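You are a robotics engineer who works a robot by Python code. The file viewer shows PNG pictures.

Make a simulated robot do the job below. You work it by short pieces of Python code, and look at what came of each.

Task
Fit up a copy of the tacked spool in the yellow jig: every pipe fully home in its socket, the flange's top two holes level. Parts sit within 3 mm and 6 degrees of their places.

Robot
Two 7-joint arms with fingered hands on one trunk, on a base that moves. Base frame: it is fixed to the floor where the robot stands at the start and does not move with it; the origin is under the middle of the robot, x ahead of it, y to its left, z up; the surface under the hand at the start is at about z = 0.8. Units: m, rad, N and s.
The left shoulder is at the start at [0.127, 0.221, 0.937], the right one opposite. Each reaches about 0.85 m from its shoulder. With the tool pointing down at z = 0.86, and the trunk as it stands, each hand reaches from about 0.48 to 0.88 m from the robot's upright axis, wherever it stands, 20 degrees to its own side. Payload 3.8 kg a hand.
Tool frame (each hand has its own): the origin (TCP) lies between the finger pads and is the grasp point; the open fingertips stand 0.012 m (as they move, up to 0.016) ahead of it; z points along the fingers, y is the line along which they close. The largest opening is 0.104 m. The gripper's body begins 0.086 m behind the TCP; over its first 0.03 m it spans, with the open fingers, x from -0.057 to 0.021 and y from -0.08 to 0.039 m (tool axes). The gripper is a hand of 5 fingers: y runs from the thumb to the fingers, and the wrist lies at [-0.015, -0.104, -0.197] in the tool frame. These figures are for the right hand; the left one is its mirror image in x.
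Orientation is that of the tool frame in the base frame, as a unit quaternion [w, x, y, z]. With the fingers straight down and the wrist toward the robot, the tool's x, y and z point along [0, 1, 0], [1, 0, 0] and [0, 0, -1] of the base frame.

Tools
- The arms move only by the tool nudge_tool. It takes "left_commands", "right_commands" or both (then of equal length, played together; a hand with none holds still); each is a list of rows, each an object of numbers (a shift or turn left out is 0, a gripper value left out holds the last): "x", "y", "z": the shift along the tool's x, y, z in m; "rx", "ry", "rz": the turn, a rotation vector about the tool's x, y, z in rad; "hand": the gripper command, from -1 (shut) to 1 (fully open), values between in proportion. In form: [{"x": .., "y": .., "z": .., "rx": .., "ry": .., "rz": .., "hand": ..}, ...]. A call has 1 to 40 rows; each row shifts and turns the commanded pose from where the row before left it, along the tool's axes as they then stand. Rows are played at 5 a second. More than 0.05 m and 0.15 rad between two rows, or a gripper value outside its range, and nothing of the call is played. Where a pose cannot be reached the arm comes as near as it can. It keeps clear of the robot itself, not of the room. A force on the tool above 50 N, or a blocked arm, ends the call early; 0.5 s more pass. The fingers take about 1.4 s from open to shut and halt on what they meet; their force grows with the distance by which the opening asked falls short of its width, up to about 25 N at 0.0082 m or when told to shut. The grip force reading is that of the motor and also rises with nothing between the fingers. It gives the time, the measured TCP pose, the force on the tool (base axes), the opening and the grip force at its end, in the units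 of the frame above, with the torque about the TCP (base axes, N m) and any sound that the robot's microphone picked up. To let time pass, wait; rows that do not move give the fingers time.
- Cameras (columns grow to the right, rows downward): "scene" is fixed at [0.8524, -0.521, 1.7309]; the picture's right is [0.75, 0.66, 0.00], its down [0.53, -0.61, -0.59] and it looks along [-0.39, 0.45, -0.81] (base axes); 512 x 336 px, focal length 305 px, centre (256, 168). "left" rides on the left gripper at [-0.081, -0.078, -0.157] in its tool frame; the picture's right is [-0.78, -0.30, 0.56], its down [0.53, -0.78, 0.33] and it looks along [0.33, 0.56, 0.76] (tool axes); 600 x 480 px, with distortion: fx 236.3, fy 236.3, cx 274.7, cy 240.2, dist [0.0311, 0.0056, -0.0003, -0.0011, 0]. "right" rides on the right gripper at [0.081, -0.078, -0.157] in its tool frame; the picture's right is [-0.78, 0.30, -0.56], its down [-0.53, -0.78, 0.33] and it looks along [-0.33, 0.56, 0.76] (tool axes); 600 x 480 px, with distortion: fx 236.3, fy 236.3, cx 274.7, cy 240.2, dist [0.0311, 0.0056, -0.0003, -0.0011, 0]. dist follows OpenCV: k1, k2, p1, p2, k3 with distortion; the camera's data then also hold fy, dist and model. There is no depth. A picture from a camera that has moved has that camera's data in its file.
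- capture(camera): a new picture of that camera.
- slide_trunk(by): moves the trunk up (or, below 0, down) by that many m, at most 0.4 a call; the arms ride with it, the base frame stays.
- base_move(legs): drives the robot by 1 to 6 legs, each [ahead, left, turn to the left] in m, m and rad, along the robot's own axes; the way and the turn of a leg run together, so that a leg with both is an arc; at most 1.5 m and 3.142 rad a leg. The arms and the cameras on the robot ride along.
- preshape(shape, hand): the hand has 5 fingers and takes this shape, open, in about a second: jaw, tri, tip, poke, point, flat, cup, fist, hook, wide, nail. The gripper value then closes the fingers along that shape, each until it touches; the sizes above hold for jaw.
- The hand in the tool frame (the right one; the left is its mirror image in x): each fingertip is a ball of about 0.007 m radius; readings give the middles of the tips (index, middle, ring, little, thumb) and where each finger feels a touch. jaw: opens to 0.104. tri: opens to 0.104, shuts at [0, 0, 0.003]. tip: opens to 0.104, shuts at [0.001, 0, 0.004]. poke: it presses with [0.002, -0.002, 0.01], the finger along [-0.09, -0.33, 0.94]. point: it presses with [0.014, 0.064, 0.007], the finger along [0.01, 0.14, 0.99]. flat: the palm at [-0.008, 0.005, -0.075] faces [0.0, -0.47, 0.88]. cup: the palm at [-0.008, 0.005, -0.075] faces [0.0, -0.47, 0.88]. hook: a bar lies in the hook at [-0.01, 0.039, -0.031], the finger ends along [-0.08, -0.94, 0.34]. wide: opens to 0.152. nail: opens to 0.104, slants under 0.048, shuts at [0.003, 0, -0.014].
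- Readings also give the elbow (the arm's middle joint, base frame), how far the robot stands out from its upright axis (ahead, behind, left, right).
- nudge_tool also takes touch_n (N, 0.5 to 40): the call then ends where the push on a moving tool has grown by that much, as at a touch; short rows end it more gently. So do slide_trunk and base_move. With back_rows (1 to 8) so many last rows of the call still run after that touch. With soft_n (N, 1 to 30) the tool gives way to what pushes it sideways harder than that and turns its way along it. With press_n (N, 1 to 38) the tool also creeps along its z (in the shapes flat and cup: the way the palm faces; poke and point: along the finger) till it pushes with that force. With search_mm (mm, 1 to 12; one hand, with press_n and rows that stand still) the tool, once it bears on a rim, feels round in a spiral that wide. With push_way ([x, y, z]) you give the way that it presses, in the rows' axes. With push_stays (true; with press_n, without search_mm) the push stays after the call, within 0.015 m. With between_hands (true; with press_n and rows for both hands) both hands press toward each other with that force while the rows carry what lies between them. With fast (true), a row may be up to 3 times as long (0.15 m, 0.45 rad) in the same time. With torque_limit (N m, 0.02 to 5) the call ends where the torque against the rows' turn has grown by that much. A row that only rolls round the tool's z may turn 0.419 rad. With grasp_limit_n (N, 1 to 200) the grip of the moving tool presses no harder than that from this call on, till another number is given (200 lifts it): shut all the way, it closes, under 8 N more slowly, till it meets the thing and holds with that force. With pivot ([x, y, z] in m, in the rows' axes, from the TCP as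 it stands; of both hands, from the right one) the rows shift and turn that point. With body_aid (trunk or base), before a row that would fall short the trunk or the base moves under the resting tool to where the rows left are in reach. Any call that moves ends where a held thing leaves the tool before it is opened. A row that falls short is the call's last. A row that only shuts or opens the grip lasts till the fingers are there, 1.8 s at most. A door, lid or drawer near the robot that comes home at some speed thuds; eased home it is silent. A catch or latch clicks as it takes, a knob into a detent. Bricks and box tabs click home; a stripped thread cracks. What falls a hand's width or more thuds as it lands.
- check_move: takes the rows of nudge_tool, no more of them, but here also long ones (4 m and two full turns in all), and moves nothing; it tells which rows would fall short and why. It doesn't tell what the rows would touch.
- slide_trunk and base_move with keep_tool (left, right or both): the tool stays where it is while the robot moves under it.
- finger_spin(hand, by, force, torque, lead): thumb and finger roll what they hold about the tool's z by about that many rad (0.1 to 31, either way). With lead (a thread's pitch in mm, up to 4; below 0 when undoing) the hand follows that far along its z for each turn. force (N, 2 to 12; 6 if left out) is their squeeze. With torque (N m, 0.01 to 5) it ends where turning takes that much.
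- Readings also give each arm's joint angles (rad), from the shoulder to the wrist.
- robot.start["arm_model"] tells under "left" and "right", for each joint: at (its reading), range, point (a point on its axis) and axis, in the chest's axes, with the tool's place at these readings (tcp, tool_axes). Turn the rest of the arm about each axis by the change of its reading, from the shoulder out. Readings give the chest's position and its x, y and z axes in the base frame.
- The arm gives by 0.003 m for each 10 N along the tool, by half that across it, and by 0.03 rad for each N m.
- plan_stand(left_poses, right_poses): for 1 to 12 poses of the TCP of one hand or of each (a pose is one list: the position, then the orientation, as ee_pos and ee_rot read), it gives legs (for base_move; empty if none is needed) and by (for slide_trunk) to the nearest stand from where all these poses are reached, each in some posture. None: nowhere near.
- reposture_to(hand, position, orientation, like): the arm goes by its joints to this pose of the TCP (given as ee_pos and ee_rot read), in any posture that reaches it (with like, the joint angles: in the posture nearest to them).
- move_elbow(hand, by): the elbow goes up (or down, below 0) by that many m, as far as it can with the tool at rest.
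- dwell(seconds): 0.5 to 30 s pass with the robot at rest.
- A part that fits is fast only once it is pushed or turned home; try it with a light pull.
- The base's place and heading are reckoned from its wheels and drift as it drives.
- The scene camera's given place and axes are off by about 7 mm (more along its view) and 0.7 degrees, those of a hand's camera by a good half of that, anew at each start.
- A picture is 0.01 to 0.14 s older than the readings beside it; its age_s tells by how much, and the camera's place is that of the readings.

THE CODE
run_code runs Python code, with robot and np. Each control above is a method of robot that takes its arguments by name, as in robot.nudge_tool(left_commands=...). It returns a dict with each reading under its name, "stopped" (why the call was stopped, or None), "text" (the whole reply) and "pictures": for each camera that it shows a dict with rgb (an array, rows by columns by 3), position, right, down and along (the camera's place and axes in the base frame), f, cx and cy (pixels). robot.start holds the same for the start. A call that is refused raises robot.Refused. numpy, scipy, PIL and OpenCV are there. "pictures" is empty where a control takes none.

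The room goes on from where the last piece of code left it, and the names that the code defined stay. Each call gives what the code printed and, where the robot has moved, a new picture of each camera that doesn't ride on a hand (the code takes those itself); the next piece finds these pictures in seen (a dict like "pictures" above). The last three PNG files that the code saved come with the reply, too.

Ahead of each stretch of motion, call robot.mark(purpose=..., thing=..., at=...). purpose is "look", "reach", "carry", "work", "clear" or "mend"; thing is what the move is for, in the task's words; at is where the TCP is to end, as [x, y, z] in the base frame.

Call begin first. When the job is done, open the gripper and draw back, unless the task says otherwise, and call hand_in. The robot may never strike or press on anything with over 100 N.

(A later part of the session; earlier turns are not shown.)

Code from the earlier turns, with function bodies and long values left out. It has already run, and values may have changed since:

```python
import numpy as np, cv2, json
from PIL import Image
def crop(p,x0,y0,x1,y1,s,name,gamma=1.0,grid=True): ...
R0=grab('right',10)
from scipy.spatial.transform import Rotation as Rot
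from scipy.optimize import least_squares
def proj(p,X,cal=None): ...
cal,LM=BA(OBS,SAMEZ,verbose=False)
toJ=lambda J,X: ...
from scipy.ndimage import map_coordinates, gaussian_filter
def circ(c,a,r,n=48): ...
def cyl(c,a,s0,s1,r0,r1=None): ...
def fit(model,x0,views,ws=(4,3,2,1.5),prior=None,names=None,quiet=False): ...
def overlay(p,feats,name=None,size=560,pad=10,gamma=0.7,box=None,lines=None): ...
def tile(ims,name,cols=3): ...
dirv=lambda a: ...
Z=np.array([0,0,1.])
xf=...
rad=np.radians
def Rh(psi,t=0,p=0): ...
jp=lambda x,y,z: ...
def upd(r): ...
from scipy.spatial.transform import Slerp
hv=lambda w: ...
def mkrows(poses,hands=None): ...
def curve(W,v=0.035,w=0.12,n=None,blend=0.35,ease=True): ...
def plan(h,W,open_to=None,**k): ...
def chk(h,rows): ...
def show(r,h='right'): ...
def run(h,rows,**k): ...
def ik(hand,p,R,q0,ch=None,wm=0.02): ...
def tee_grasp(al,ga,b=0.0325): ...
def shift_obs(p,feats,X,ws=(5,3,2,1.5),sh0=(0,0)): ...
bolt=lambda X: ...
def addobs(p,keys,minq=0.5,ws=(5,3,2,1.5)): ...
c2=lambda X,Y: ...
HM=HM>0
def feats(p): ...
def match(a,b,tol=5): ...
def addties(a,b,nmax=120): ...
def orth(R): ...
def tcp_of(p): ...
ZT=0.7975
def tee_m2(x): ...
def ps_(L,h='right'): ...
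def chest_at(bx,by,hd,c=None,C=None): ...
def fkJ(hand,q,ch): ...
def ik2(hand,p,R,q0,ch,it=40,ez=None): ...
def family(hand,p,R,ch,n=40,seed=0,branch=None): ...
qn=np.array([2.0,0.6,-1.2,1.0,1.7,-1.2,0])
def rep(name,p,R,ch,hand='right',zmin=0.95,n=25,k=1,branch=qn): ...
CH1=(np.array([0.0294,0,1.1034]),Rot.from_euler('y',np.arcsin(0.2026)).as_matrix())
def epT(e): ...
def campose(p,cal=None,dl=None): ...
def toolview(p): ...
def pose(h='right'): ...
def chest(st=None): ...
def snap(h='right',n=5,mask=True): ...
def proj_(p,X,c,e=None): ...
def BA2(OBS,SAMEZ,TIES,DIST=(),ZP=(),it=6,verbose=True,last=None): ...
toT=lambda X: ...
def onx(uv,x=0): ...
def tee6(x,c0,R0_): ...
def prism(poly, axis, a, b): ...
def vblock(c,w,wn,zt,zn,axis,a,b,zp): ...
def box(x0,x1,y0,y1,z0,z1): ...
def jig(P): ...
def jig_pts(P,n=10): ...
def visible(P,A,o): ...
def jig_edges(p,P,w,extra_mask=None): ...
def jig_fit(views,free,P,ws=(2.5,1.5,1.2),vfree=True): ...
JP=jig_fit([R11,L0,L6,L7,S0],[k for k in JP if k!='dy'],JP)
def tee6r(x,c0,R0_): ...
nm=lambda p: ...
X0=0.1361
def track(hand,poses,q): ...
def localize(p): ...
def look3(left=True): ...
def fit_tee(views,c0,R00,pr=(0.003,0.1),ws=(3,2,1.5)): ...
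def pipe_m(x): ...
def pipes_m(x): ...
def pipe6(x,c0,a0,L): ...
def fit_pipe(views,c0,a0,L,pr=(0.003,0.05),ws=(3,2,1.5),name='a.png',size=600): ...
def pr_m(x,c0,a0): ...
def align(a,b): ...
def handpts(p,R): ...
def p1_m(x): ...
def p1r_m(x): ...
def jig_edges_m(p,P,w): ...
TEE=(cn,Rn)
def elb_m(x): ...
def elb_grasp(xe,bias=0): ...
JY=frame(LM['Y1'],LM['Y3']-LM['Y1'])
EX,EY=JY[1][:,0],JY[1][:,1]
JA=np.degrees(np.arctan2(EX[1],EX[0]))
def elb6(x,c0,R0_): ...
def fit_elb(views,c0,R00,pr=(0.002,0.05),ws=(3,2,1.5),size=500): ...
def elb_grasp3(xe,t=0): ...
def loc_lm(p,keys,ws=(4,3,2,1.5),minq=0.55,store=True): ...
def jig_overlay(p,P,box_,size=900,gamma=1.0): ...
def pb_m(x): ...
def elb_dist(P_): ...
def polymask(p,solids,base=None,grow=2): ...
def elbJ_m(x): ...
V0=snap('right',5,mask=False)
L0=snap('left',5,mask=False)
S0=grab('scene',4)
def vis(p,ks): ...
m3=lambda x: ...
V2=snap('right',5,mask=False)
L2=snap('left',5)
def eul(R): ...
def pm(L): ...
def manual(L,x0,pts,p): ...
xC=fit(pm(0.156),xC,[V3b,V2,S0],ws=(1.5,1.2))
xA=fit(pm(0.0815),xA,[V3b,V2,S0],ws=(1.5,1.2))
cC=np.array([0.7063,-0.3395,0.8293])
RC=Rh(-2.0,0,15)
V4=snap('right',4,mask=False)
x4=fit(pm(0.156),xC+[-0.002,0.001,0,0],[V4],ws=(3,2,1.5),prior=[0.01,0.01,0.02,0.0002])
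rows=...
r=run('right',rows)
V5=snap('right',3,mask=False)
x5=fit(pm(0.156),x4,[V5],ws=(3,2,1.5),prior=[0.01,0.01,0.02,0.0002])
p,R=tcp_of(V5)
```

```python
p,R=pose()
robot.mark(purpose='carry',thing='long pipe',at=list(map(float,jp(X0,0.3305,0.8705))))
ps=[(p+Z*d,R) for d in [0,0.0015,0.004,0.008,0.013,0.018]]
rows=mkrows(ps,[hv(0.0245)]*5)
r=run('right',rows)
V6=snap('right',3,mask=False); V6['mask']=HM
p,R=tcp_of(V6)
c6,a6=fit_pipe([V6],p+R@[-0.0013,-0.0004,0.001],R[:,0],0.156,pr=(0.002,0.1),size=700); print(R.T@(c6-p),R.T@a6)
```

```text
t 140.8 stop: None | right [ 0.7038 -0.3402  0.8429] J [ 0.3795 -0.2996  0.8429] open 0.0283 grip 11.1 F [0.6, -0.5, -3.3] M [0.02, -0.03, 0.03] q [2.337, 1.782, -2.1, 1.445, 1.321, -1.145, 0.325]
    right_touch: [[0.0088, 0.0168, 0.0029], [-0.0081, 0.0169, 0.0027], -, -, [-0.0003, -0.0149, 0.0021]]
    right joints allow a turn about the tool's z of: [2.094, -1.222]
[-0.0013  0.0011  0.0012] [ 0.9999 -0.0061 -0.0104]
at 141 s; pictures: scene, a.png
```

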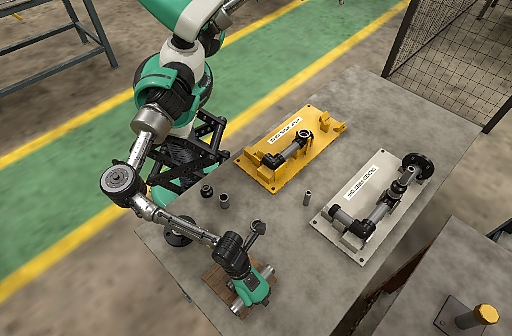

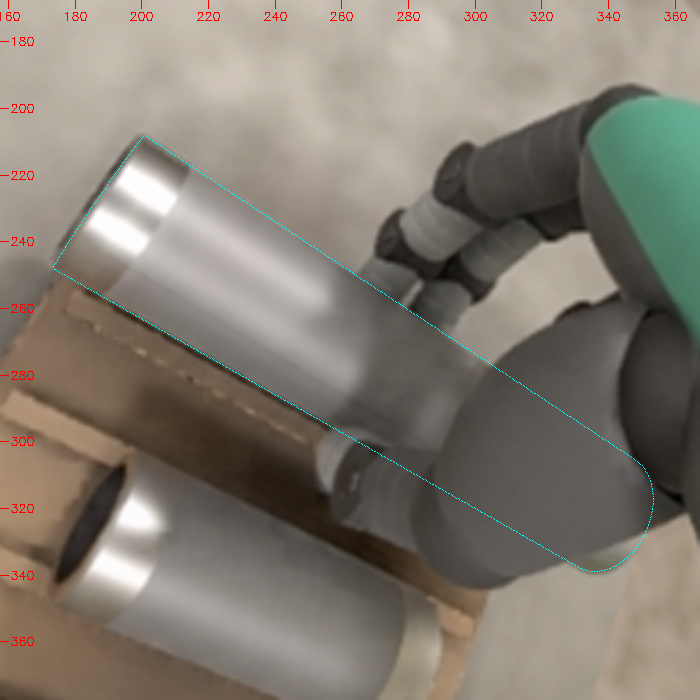

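```python
print({k:np.round(LM[k],3).tolist() for k in ['G1','G2','G3']})
p,R=pose()
RT=Rh(JA,0,0)
tgt=jp(X0,0.334,0.8705)
W=[(p+Z*0.08+[-0.02,0.02,0],Rh(-2.5,0,9)),(np.array([0.58,-0.02,0.975]),Rh(-3,0,4)),(tgt+Z*0.10-EY*0.03,RT),(tgt+Z*0.028,RT)]
ps=curve([pose()]+W,v=0.033,w=0.1)
rows=mkrows(ps); c=chk('right',rows)
if 'every row' in c['text']:
    r=run('right',rows)
    V7=snap('right',5,mask=False); L7=snap('left',5,mask=False)
    Image.fromarray(V7['rgb']).save('r.png'); Image.fromarray(L7['rgb']).save('l.png')
```

```text
{'G1': [0.715, -0.04, 0.814], 'G2': [0.897, -0.052, 0.814], 'G3': [0.744, 0.391, 0.815]}
CHECK 27 every row is in reach
right fingertips at the last pose, as now bent (base frame): [[0.526, 0.312, 0.895], [0.524, 0.295, 0.896], [0.497, 0.28, 0.966], [0.495, 0.268, 0.97], [0.482, 0.306, 0.896]]
t 147.2 stop: None | right [0.5009 0.3063 0.8983] J [0.1338 0.3319 0.8983] open 0.0291 grip 14.1 F [0.0, -0.3, -4.6] M [0.01, -0.02, -0.02] q [2.061, 0.188, -1.899, 1.473, 1.262, -1.538, 1.918]
    right_touch: [[0.0078, 0.0172, 0.0035], [-0.0089, 0.0167, 0.0013], -, -, [0.0011, -0.0154, 0.0015]]
    right joints allow a turn about the tool's z of: [1.222, -2.967]
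at 147 s; pictures: scene, r.png, l.png
```

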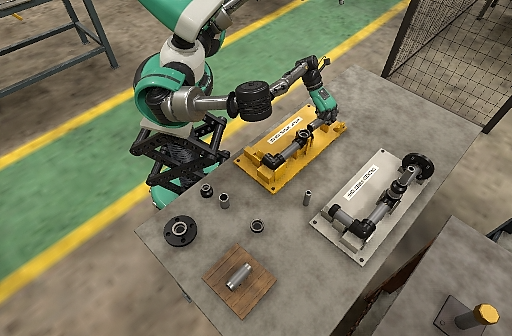

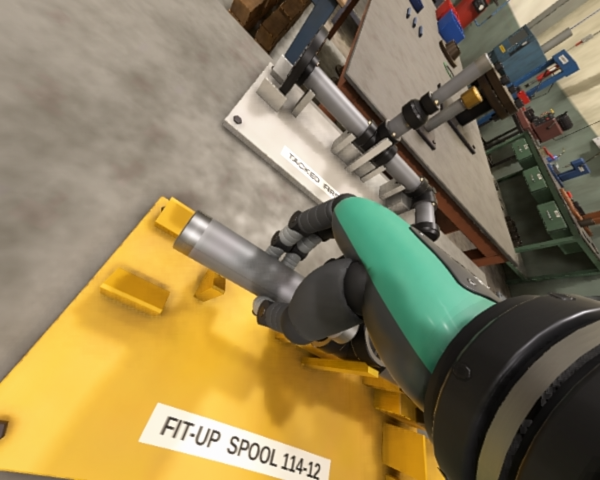

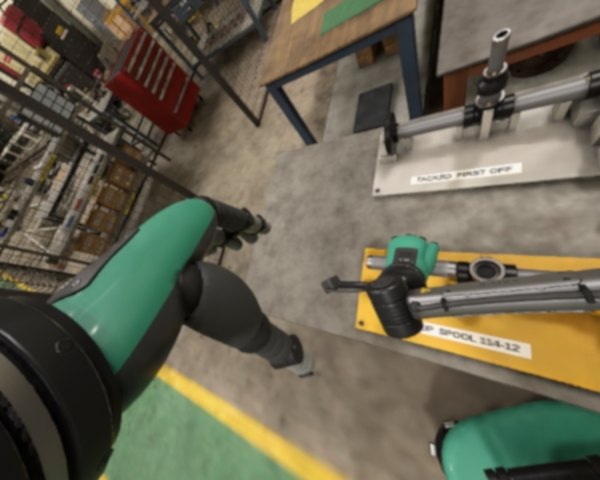

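```python
loc_lm(V7,[k for k in vis(V7,['Y3','G3'])],store=False); V7['mask']=HM
loc_lm(L7,vis(L7,['Y3','G3']),store=False)
p,R=tcp_of(V7)
c7,a7=fit_pipe([V7],p+R@[-0.0013,0.0005,0.001],R[:,0],0.156,pr=(0.002,0.1),size=700); print('in tool',R.T@(c7-p),R.T@a7,'J',toJ(JY,c7),a7@JY[1],'tcp',toJ(JY,p))
tile([overlay(L7,pipe6(np.zeros(5),c7,a7,0.156),size=800,box=(350,200,520,370))],'b.png')
crop(V7,80,160,400,420,3.5,'c.png',0.8)
```

```text
loc [-0.0004 -0.0002 -0.0001  0.0005 -0.0009 -0.0003] [('G3', [-0.2, -0.1])]
loc [ 0.0001  0.0001 -0.     -0.0003  0.0005  0.0003] [('Y3', [-0.0, 0.0]), ('G3', [0.2, 0.1])]
in tool [-0.0006  0.0017  0.0028] [0.9987 0.016  0.0477] J [0.1367 0.3316 0.8957] [ 0.0142  0.9987 -0.0485] tcp [0.135  0.3322 0.8984]
at 147 s; pictures: a.png, b.png, c.png
```

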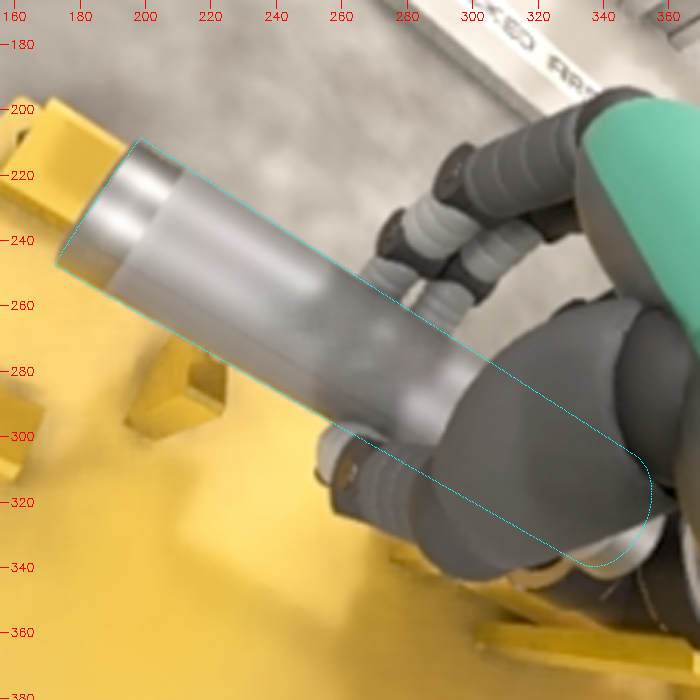

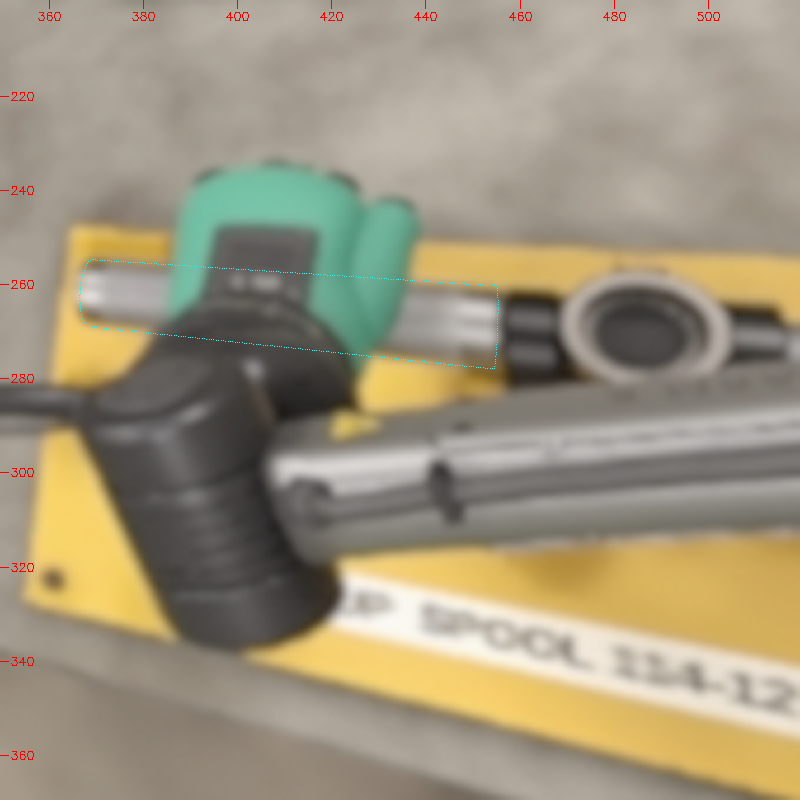

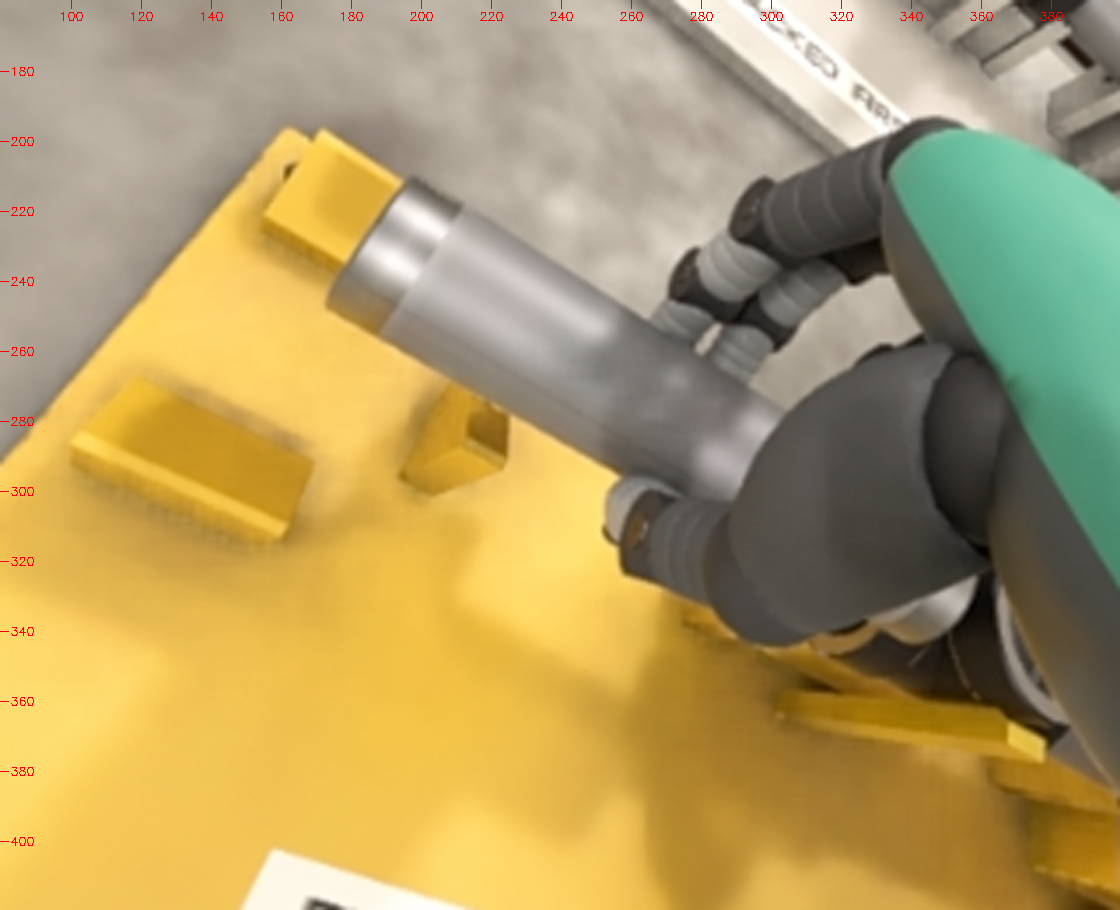

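```python
crop(V7,300,305,380,365,12,'c.png',0.8)
crop(L7,425,250,485,290,16,'b.png',0.8)
V7n=nm(V7); m=np.ones((480,600),bool); m[195:275,160:262]=False; m[332:350,338:362]=False; m[326:335,354:364]=False; V7n['mask']=m
L7n=dict(L7); m=np.ones((480,600),bool); m[250:285,436:460]=False; m[250:275,360:384]=False; L7n['mask']=m
c7b,a7b=fit_pipe([V7n,L7n],c7-EY*0.001,a7+Z*-0.03,0.156,pr=(0.003,0.1),ws=(3,2,1.5,1.2),size=700); print('in tool',R.T@(c7b-p),R.T@a7b,'J',toJ(JY,c7b),a7b@JY[1],'near end',toJ(JY,c7b-a7b*0.078))
```

```text
in tool [-0.0008  0.0016  0.0024] [0.9977 0.0234 0.0635] J [0.1365 0.3314 0.896 ] [ 0.0214  0.9977 -0.0643] near end [0.1348 0.2535 0.9011]
at 147 s; pictures: c.png, b.png, a.png
```

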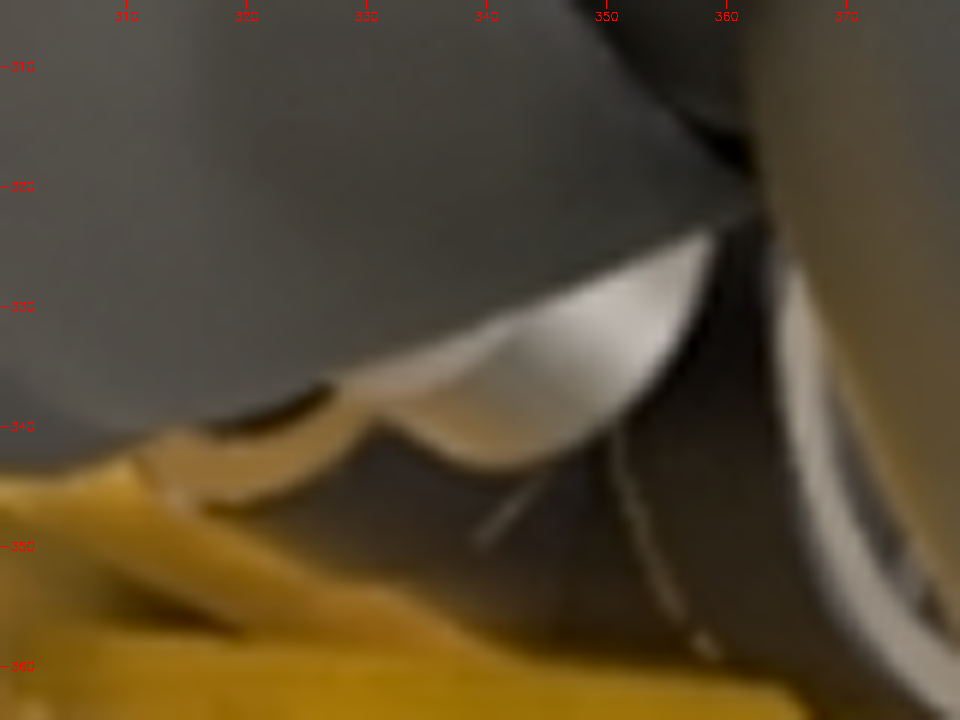

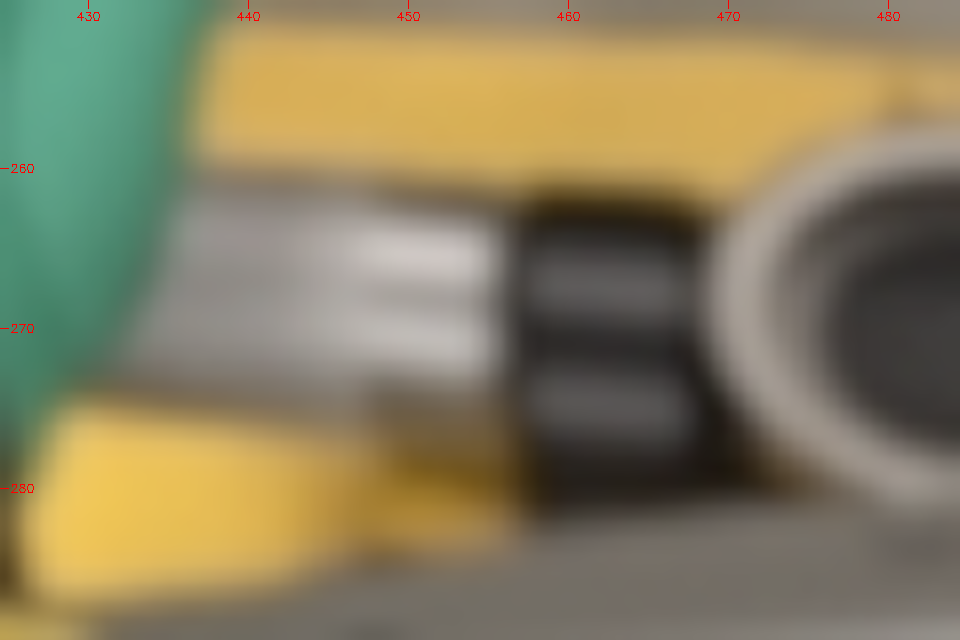

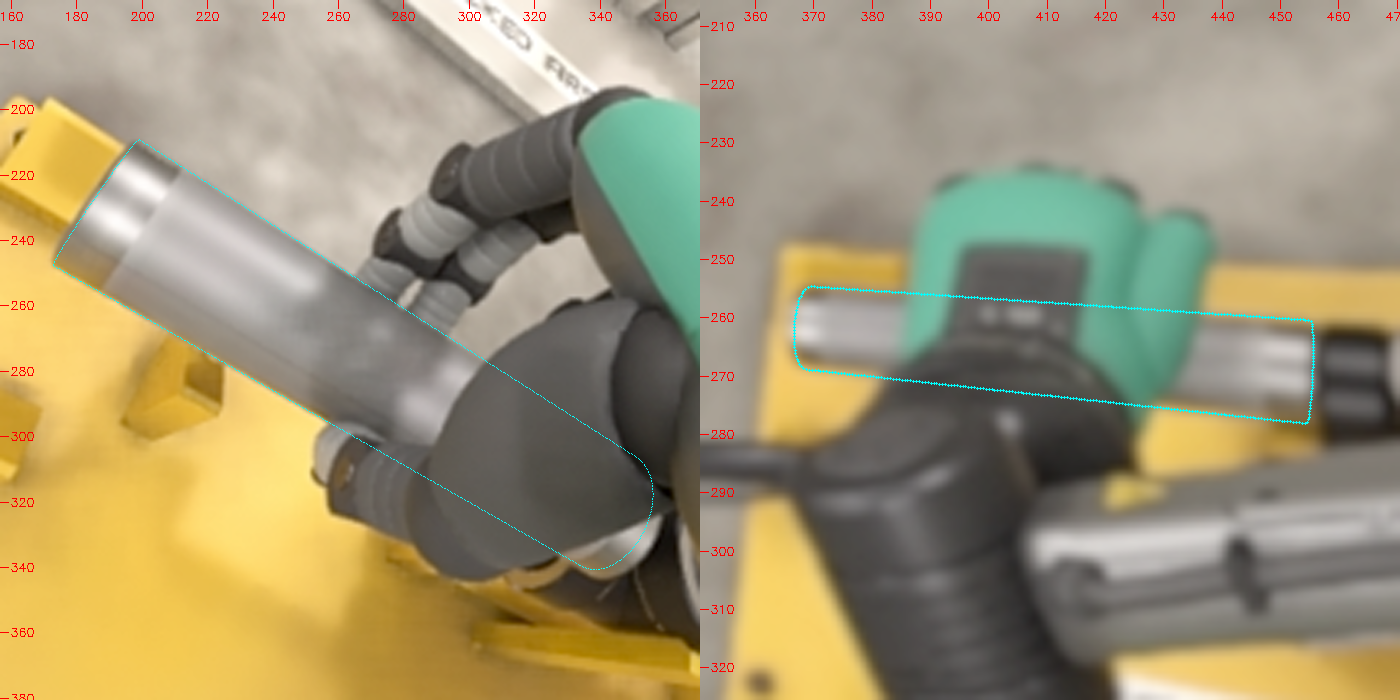

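```python
p,R=pose()
R1=Rot.from_rotvec(Z*rad(0.8)).as_matrix()@R@Rot.from_euler('y',rad(4)).as_matrix()
print((R1@R.T@a7b)@JY[1])
d=-EX*0.0003+EY*0.001
ps=[(p,R),(p+d*0.4-Z*0.004,Slerp([0,1],Rot.from_matrix([R,R1]))(0.4).as_matrix()),(p+d*0.8-Z*0.010,Slerp([0,1],Rot.from_matrix([R,R1]))(0.8).as_matrix())]+[(p+d-Z*z,R1) for z in (0.016,0.020,0.023,0.025,0.0265,0.028)]
r=run('right',mkrows(ps),touch_n=3.2)
V8=snap('right',5,mask=False); L8=snap('left',5,mask=False)
tile([crop(V8,150,180,390,380,3.2,None,0.8),crop(L8,355,225,505,300,5,None,0.8)],'a.png')
```

```text
[0.0075 1.     0.0054]
t 149.8 stop: stopped in row 8 (right hand): the force on the tool changed by as much as was asked; the commanded pose now lies on the row's line, as far along as the tool got | right [0.4995 0.3079 0.873 ] J [0.1323 0.3334 0.873 ] open 0.0293 grip 13.8 F [1.1, -1.1, -3.0] M [0.01, -0.04, -0.01] q [2.018, 0.223, -1.915, 1.531, 1.189, -1.471, 1.993]
    right_touch: [[0.0088, 0.0172, 0.0035], [-0.0098, 0.0169, 0.0029], -, -, [-0.0001, -0.0155, 0.0024]]
    right joints allow a turn about the tool's z of: [1.396, -2.967]
    stopped in row 8 (right hand): the force on the tool changed by as much as was asked; the commanded pose now lies on the row's line, as far along as the tool got
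at 150 s; pictures: scene, a.png
```

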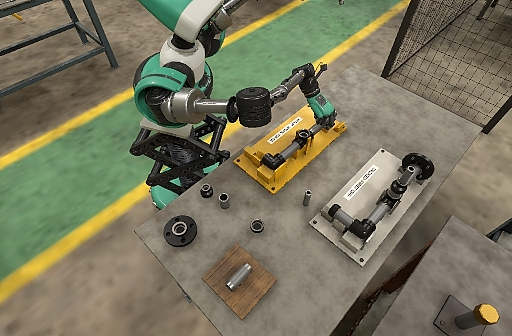

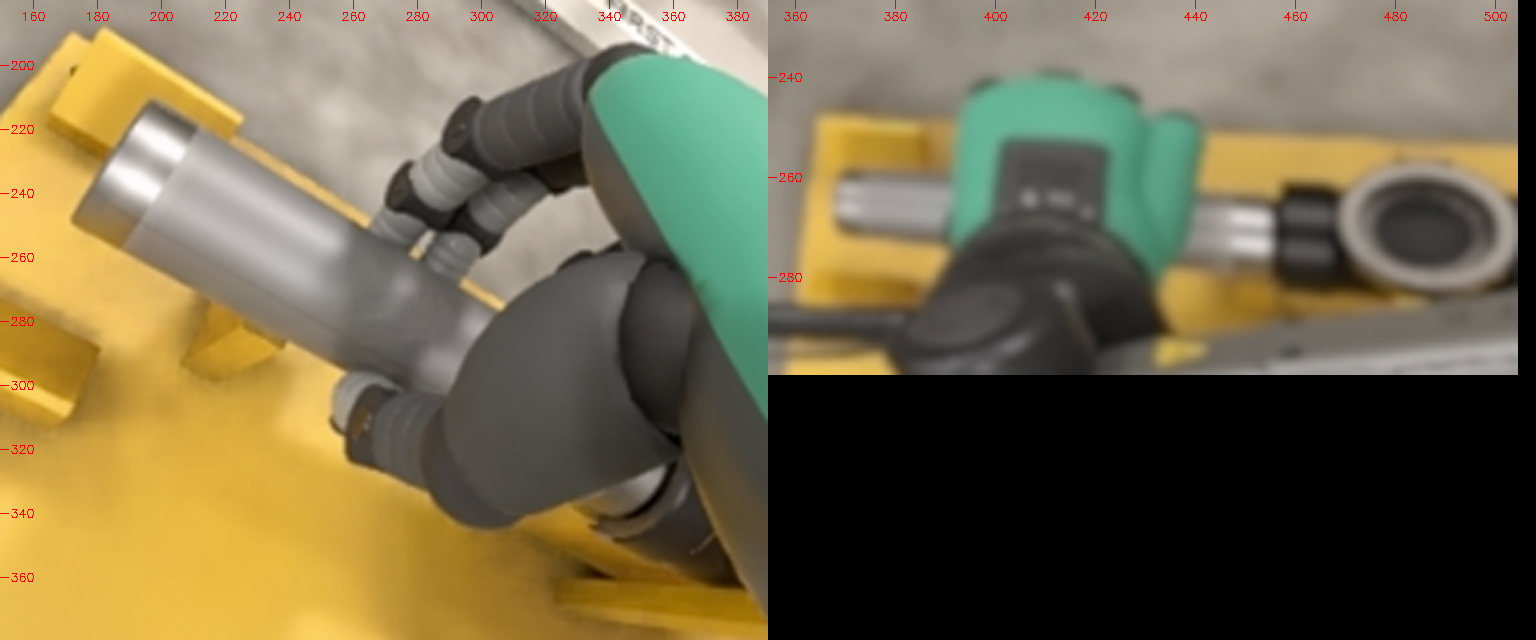

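```python
loc_lm(V8,[k for k in vis(V8,['Y3','G3'])],store=False); loc_lm(L8,vis(L8,['Y3','G3']),store=False)
V8n=dict(V8); m=np.ones((480,600),bool); m[195:275,160:262]=False; m[332:342,338:362]=False; m[326:335,354:364]=False; V8n['mask']=m
L8n=dict(L8); m=np.ones((480,600),bool); m[250:285,442:460]=False; m[250:278,360:388]=False; L8n['mask']=m
c8,a8=fit_pipe([V8n,L8n],jp(X0,0.332,0.871),EY,0.156,pr=(0.003,0.1),ws=(3,2,1.5,1.2),size=700); p,R=tcp_of(V8); print('in tool',R.T@(c8-p),R.T@a8,'J',toJ(JY,c8),a8@JY[1],'near end',toJ(JY,c8-a8*0.078))
Image.fromarray(np.hstack([crop(V8,320,305,390,365,10,None,0.6)[:600],crop(L8,435,250,485,290,15,None,0.6)[:600]])).save('b.png')
```

```text
loc [-0.0002 -0.0002 -0.0001  0.0005 -0.0004 -0.0002] [('G3', [-0.1, -0.1])]
loc [ 0.0001  0.0001 -0.     -0.0002  0.0004  0.0004] [('Y3', [-0.1, 0.0]), ('G3', [0.2, 0.1])]
in tool [-0.0015  0.0012  0.0009] [0.996  0.0113 0.0887] J [0.1345 0.3321 0.8726] [-0.0022  0.9996 -0.0271] near end [0.1347 0.2541 0.8747]
at 150 s; pictures: a.png, b.png
```

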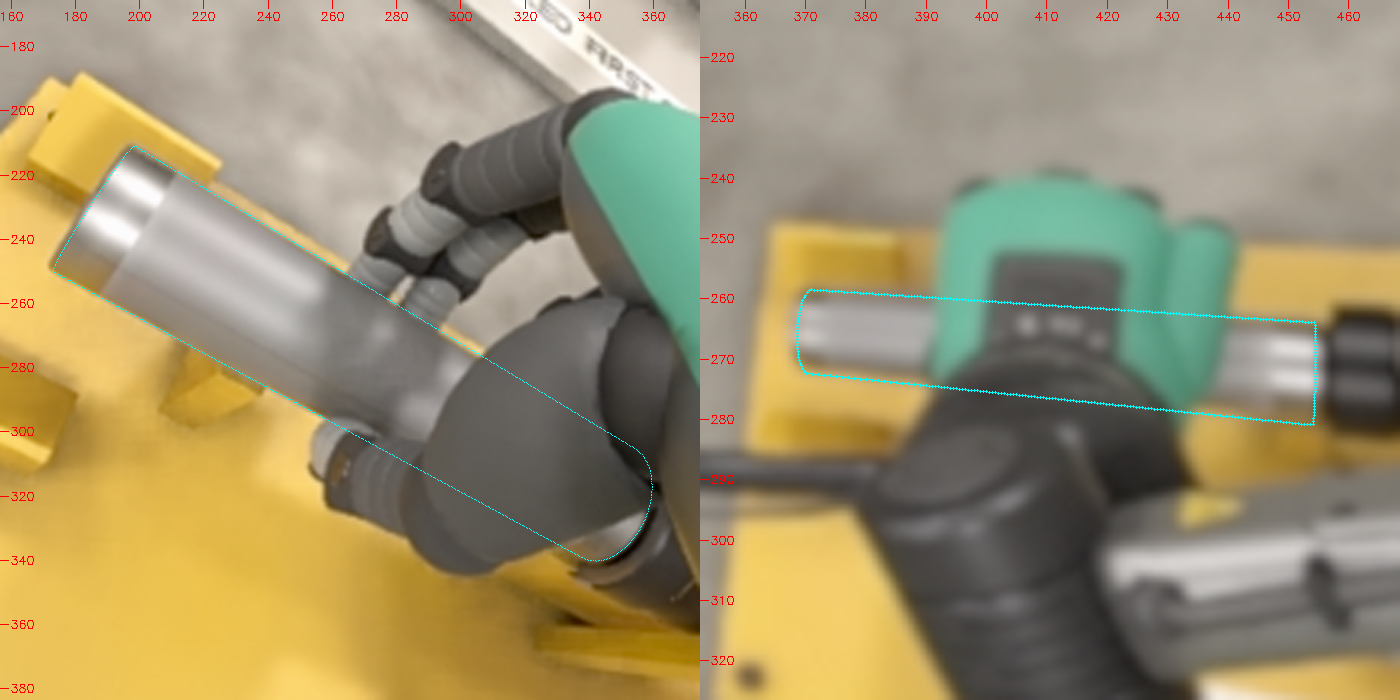

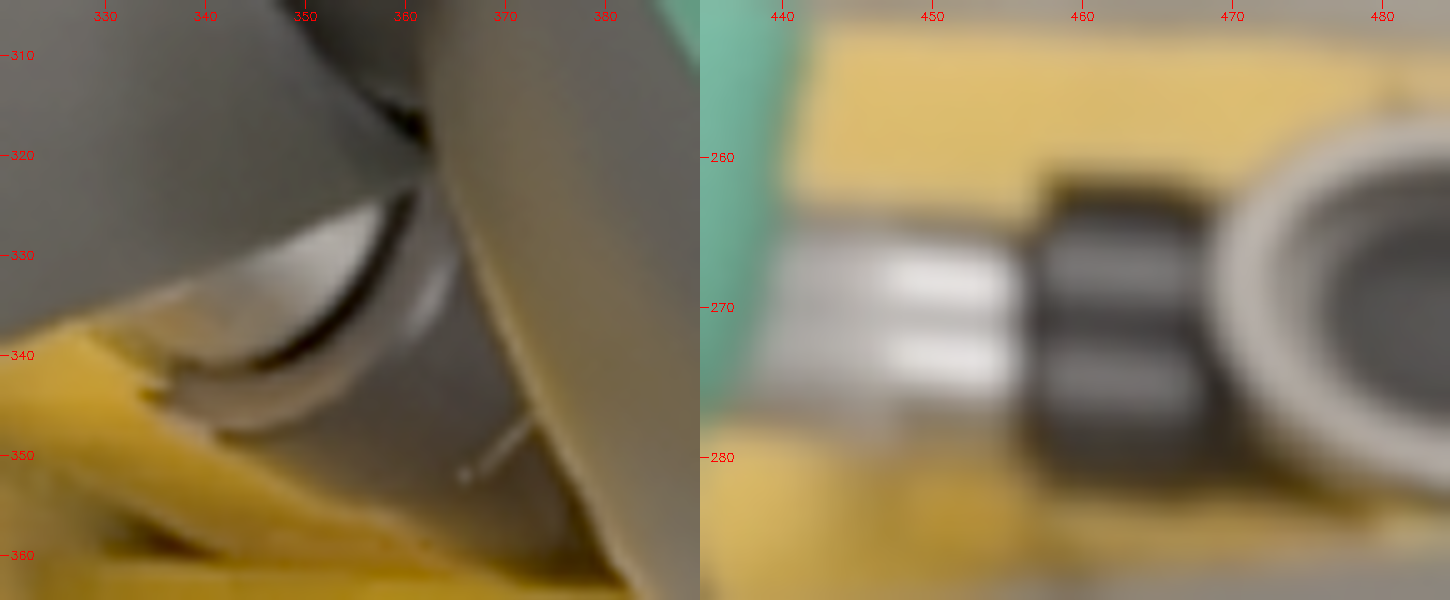

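```python
p,R=pose()
robot.mark(purpose='work',thing='long pipe into the tee',at=list(map(float,p-EY*0.018-Z*0.0015)))
d=EX*0.001-Z*0.0015
r=run('right',mkrows([(p,R),(p+d*0.6,R),(p+d,R),(p+d,R),(p+d,R)]))
F=np.array(r['right_mean force']); print(F)
if F[2]>-3.0:
    p,R=pose()
    r=run('right',mkrows([(p-EY*s,R) for s in (0,0.002,0.004,0.006,0.0085,0.011,0.0135,0.016,0.018,0.020)]),touch_n=6.5)
V9=snap('right',5,mask=False); L9=snap('left',5,mask=False)
Image.fromarray(np.hstack([crop(V9,305,300,375,360,10,None,0.6)[:600],crop(L9,435,250,485,290,15,None,0.6)[:600]])).save('b.png')
tile([crop(V9,150,180,390,380,3.2,None,0.8),crop(L9,355,225,505,300,5,None,0.8)],'a.png')
```

```text
t 150.7 stop: None | right [0.5016 0.307  0.8724] J [0.1344 0.3325 0.8724] open 0.0293 grip 13.9 F [1.1, 0.0, -1.6] M [0.0, 0.0, -0.02] q [2.016, 0.222, -1.915, 1.527, 1.187, -1.47, 1.993]
    left_mean force: [0.16, -0.07, 0.07]
    right_mean force: [1.51, -0.09, -0.96]
    right_touch: [[0.0088, 0.0168, 0.0037], [-0.0093, 0.0174, 0.0029], -, -, [-0.0005, -0.0145, 0.0017]]
    right joints allow a turn about the tool's z of: [1.396, -2.967]
[ 1.51 -0.09 -0.96]
t 153.0 stop: None | right [0.5002 0.2897 0.8717] J [0.1341 0.3153 0.8717] open 0.0291 grip 13.9 F [1.8, 4.5, -2.2] M [-0.02, 0.02, 0.02] q [2.026, 0.29, -1.918, 1.621, 1.168, -1.473, 2.019]
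    right_touch: [[0.0076, 0.0171, 0.0029], [-0.0095, 0.0168, 0.0019], -, -, [0.0014, -0.0142, 0.0022]]
    right joints allow a turn about the tool's z of: [1.571, -3.316]
at 153 s; pictures: scene, b.png, a.png
```

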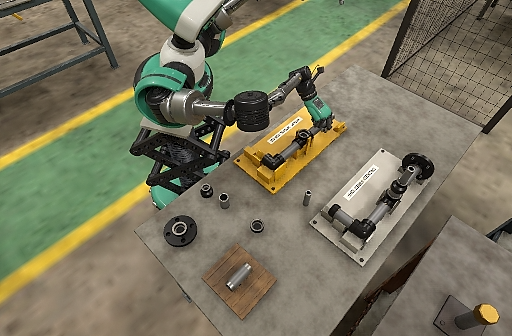

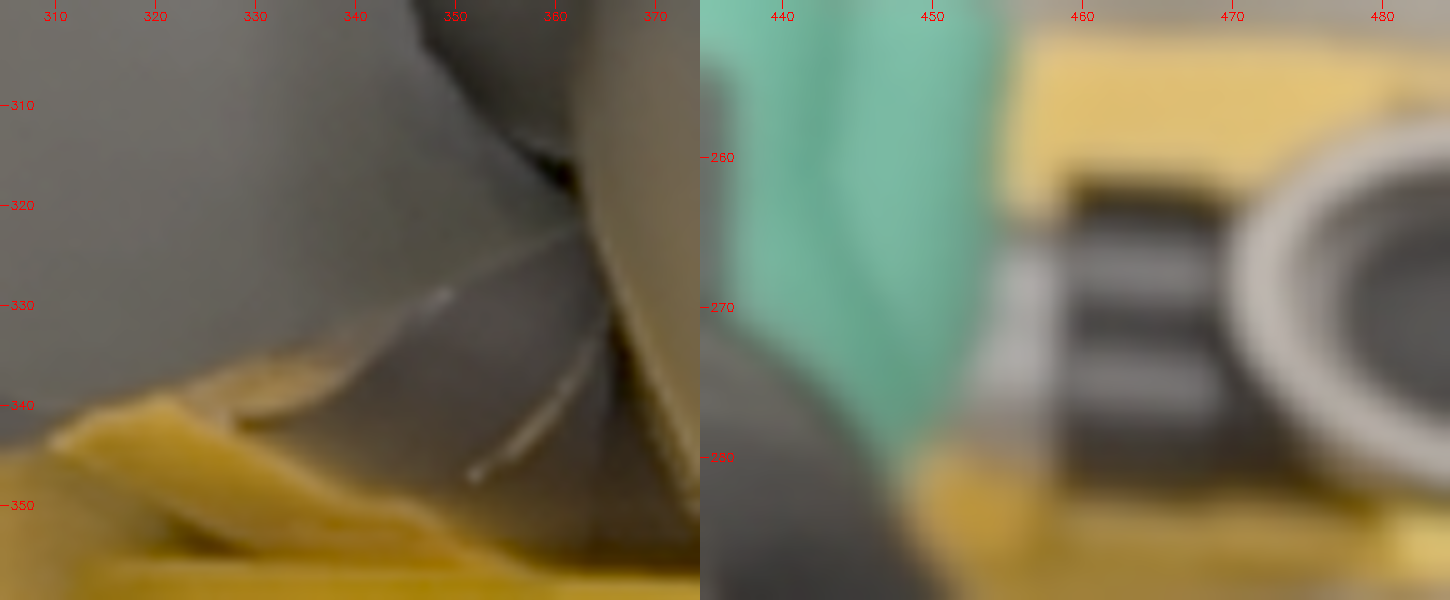

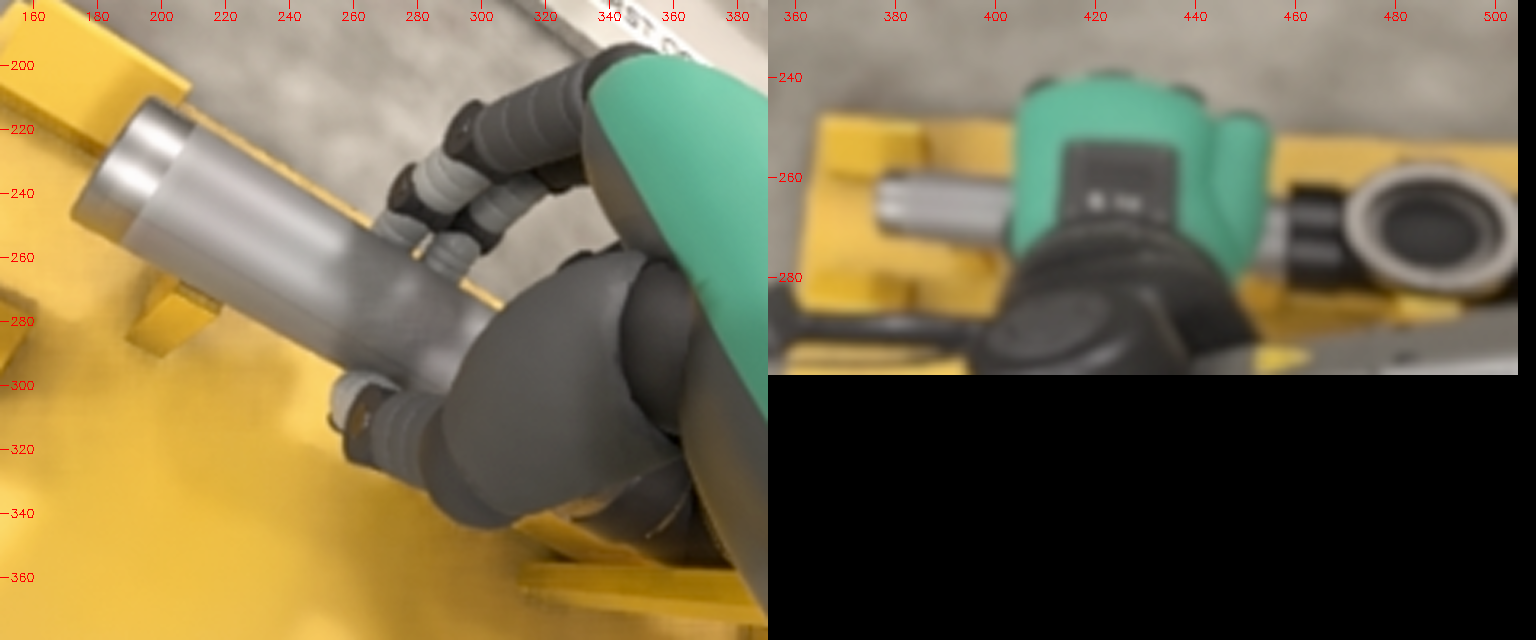

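```python
def flow(a,b,box):
    x0,y0,x1,y1=box
    A=cv2.cvtColor(a['rgb'],cv2.COLOR_RGB2GRAY).astype(np.float32); B=cv2.cvtColor(b['rgb'],cv2.COLOR_RGB2GRAY).astype(np.float32)
    yy,xx=np.mgrid[y0:y1,x0:x1]
    f=lambda d:(map_coordinates(B,[yy+d[1],xx+d[0]],order=3)*d[2]+d[3]-A[y0:y1,x0:x1]).ravel()
    return least_squares(f,[0.01,0.01,1,0],loss='soft_l1',f_scale=5).x[:2]
for a,b in ((L0,L2),(L2,L8),(L8,L9)):
    print('tee',flow(a,b,(466,254,506,280)),'G3',flow(a,b,(370,183,386,198)),'label',flow(a,b,(410,160,520,186)))
loc_lm(L9,vis(L9,['Y3','G3']),store=False); loc_lm(L2,vis(L2,['Y3','G3']),store=False)
for L in (L2,L8,L9):
    m=lambda x:[([circ(jp(x[0],x[1],0.9095),Z,0.0225)],-1)]
    x=fit(lambda x:[([circ(jp(x[0],x[1],0.9095),Z,0.0165)],1)],[0.136,0.210],[nm(L)],ws=(2,1.5))
print(JP); print(TEE)
```

```text
tee [-0.3141 -0.1354] G3 [-0.0227  0.0002] label [-0.0652 -0.0126]
tee [0.933  0.1108] G3 [ 0.1636 -0.0051] label [ 0.0679 -0.0241]
tee [1.2956 0.0525] G3 [0.0131 0.0329] label [ 0.1564 -0.0006]
loc [-0.     -0.0003  0.      0.0014 -0.0001 -0.0004] [('Y3', [-0.0, -0.1]), ('G3', [-0.0, -0.2])]
loc [ 0.0001 -0.      0.      0.0001  0.0002 -0.    ] [('Y3', [0.0, -0.1]), ('G3', [0.0, 0.1])]
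[0.1372 0.2116] med res 0.18 70
[0.1375 0.2113] med res 0.17 68
[0.1366 0.2102] med res 0.14 69
{'xc': np.float64(0.13606318555693633), 'w': np.float64(0.018015422475664997), 'wn': 0.0165, 'zt': np.float64(0.8615735072100666), 'zn': np.float64(0.8484378282603268), 'th': np.float64(0.01206444685572969), 'y1': np.float64(0.10295514091646607), 'y2': np.float64(0.16624771793905924), 'y3': 0.2555, 'y4': np.float64(0.3616392550181444), 'zp': np.float64(0.8105067779377718), 'tpw': np.float64(0.01366044621967002), 'zpad': np.float64(0.8473398000148281), 'fi': np.float64(0.023638317900512084), 'fo': np.float64(0.030160431443379588), 'fy': np.float64(0.21108070692478903), 'fw': np.float64(0.007129045104785864), 'fz': np.float64(0.9037188200000698), 'ex0': np.float64(0.0976719279210591), 'ex1': 0.159, 'ey0': np.float64(0.002327909394972647), 'ey1': np.float64(0.08539023697115831), 'wx0': np.float64(0.15863391036866742), 'wx1': np.float64(0.1651726658635641), 'wy0': np.float64(0.027560981641884284), 'wy1': np.float64(0.08455113445763979), 'wz': np.float64(0.8731742300960542), 'ay': np.float64(0.04685241472122921), 'ax0': np.float64(0.04628483176831489), 'ax1': np.float64(0.08766711128551022), 'cx0': np.float64(-0.0040175940781084505), 'cx1': np.float64(0.038797845549558764), 'cw': np.float64(0.011732609848039635), 'dy': 0.0}
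(array([0.4955, 0.1846, 0.8715]), array([[ 0.0878, -0.013 ,  0.9961],
       [ 0.9957,  0.0297, -0.0874],
       [-0.0284,  0.9995,  0.0155]]))
at 153 s; pictures: none, as the robot has not moved
```

```python
print(xf); print({k:np.round(LM[k],4).tolist() for k in ['hub','h1','h2','h3','h4','cap','nip','red','thin']})
allv=[(k,v) for k,v in globals().items() if isinstance(v,dict) and 'rgb' in v and v.get('cam')=='right']
out=[]
for k,v in allv:
    o,Rc=campose(v); d=LM['hub']-o; uv=proj(v,LM['hub'])
    if (Rc.T@d)[2]>0 and 20<uv[0]<580 and 20<uv[1]<460 and not HM[int(uv[1]),int(uv[0])]: out.append((round(np.linalg.norm(d),3),k,np.round(uv)))
print(sorted(out)[:14])
print(qn, CH1)
```

```text
[ 0.3955 -0.3498  0.8161  0.0536  0.8274  0.0237  0.0173  0.0396  1.1035  0.0076]
{'hub': [0.3971, -0.3515, 0.825], 'h1': [0.4152, -0.3159, 0.8129], 'h2': [0.4329, -0.3694, 0.813], 'h3': [0.3793, -0.3869, 0.813], 'h4': [0.3619, -0.3337, 0.8129], 'cap': [0.5782, -0.1755, 0.8199], 'nip': [0.4371, -0.1844, 0.8536], 'red': [0.3528, -0.19, 0.8363], 'thin': [0.6478, 0.0052, 0.8737]}
[(np.float64(0.464), 'R0', array([189., 313.])), (np.float64(0.516), 'R43', array([372., 172.])), (np.float64(0.516), 'V0', array([372., 172.])), (np.float64(0.536), 'V', array([375., 168.])), (np.float64(0.536), 'V1', array([375., 168.])), (np.float64(0.54), 'V2', array([376., 167.]))]
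[ 2.   0.6 -1.2  1.   1.7 -1.2  0. ] (array([0.0294, 0.    , 1.1034]), array([[ 0.9793,  0.    ,  0.2026],
       [ 0.    ,  1.    ,  0.    ],
       [-0.2026,  0.    ,  0.9793]]))
at 153 s; pictures: none, as the robot has not moved
```

```python
def around(v,X,h,size,g=0.6):
    u=proj(v,X).astype(int); H,W=v['rgb'].shape[:2]; x0=int(np.clip(u[0]-h,0,W-2*h)); y0=int(np.clip(u[1]-h,0,H-2*h))
    return crop(v,x0,y0,x0+2*h,y0+2*h,size/(2*h),None,g)
sf=LM['G3']+np.array([0.136*0.998,-0.009,0])-EY*0.033; sf[2]=0.87
tile([around(R0,LM['hub'],40,500),around(V2,LM['hub'],35,500),around(S0,LM['hub'],25,500),around(V9,sf,50,500),around(L9,sf,35,500),around(S0,sf,25,500)],'a.png')
```

```text
at 153 s; pictures: a.png
```

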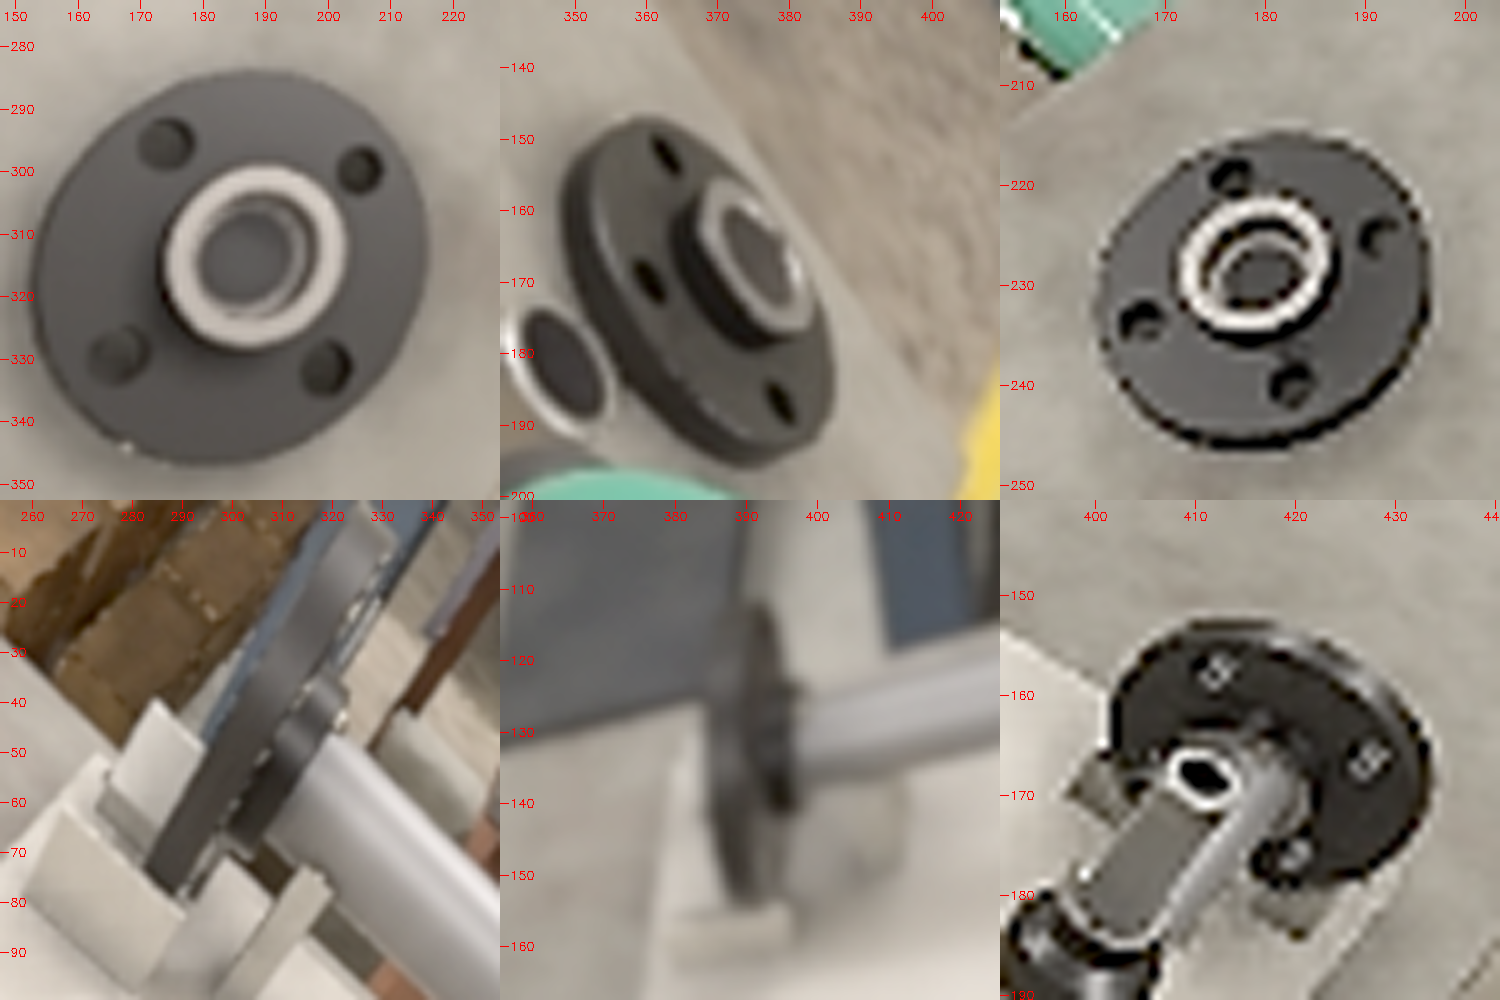

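```python
print('ZT',ZT)
def flL(x):
    c=np.array([x[0],x[1],0])
    return [([cyl(c,Z,x[8],x[2],x[3])],1),([circ(c+Z*x[4],Z,x[5])],-1)]+[([circ(c+Z*x[2]+x[7]*dirv(x[6]+k*np.pi/2),Z,0.0078)],1) for k in range(4)]
vv=[nm(R0),nm(V0),nm(V2),S0]
xF=fit(flL,[0.3972,-0.3515,0.813,0.054,0.825,0.0237,1.1035,0.0397,0.7995],vv,ws=(1.5,1.2))
JGa=np.arctan2(*(LM['G2']-LM['G1'])[[1,0]]); print('gray jig angle',np.degrees(JGa))
GX=dirv(JGa); GY=dirv(JGa+np.pi/2); G0=LM['G1']*[1,1,0]
gp=lambda x,y,z:G0+GX*x+GY*y+Z*z
def flS(x): return [([cyl(gp(x[0],0,x[1]),GY,x[2],x[3],0.054),cyl(gp(x[0],0,x[1]),GY,x[4],x[2],0.024)],1)]
xS=fit(flS,[0.136,0.870,0.392,0.405,0.380],[nm(V9),nm(V8),nm(V7),nm(L9),S0],ws=(2,1.5,1.2))
tile([overlay(v,flL(xF),size=400) for v in vv]+[overlay(v,flS(xS),size=400) for v in (V9,V7,L9,S0)],'a.png',4)
```

```text
ZT 0.7975
[ 0.3973 -0.3515  0.8134  0.0539  0.8246  0.0238  1.102   0.0398  0.8007] med res 0.11 1099
gray jig angle -3.806714151136178
[0.1359 0.8716 0.3946 0.4079 0.3827] med res 0.25 562
at 153 s; pictures: a.png
```

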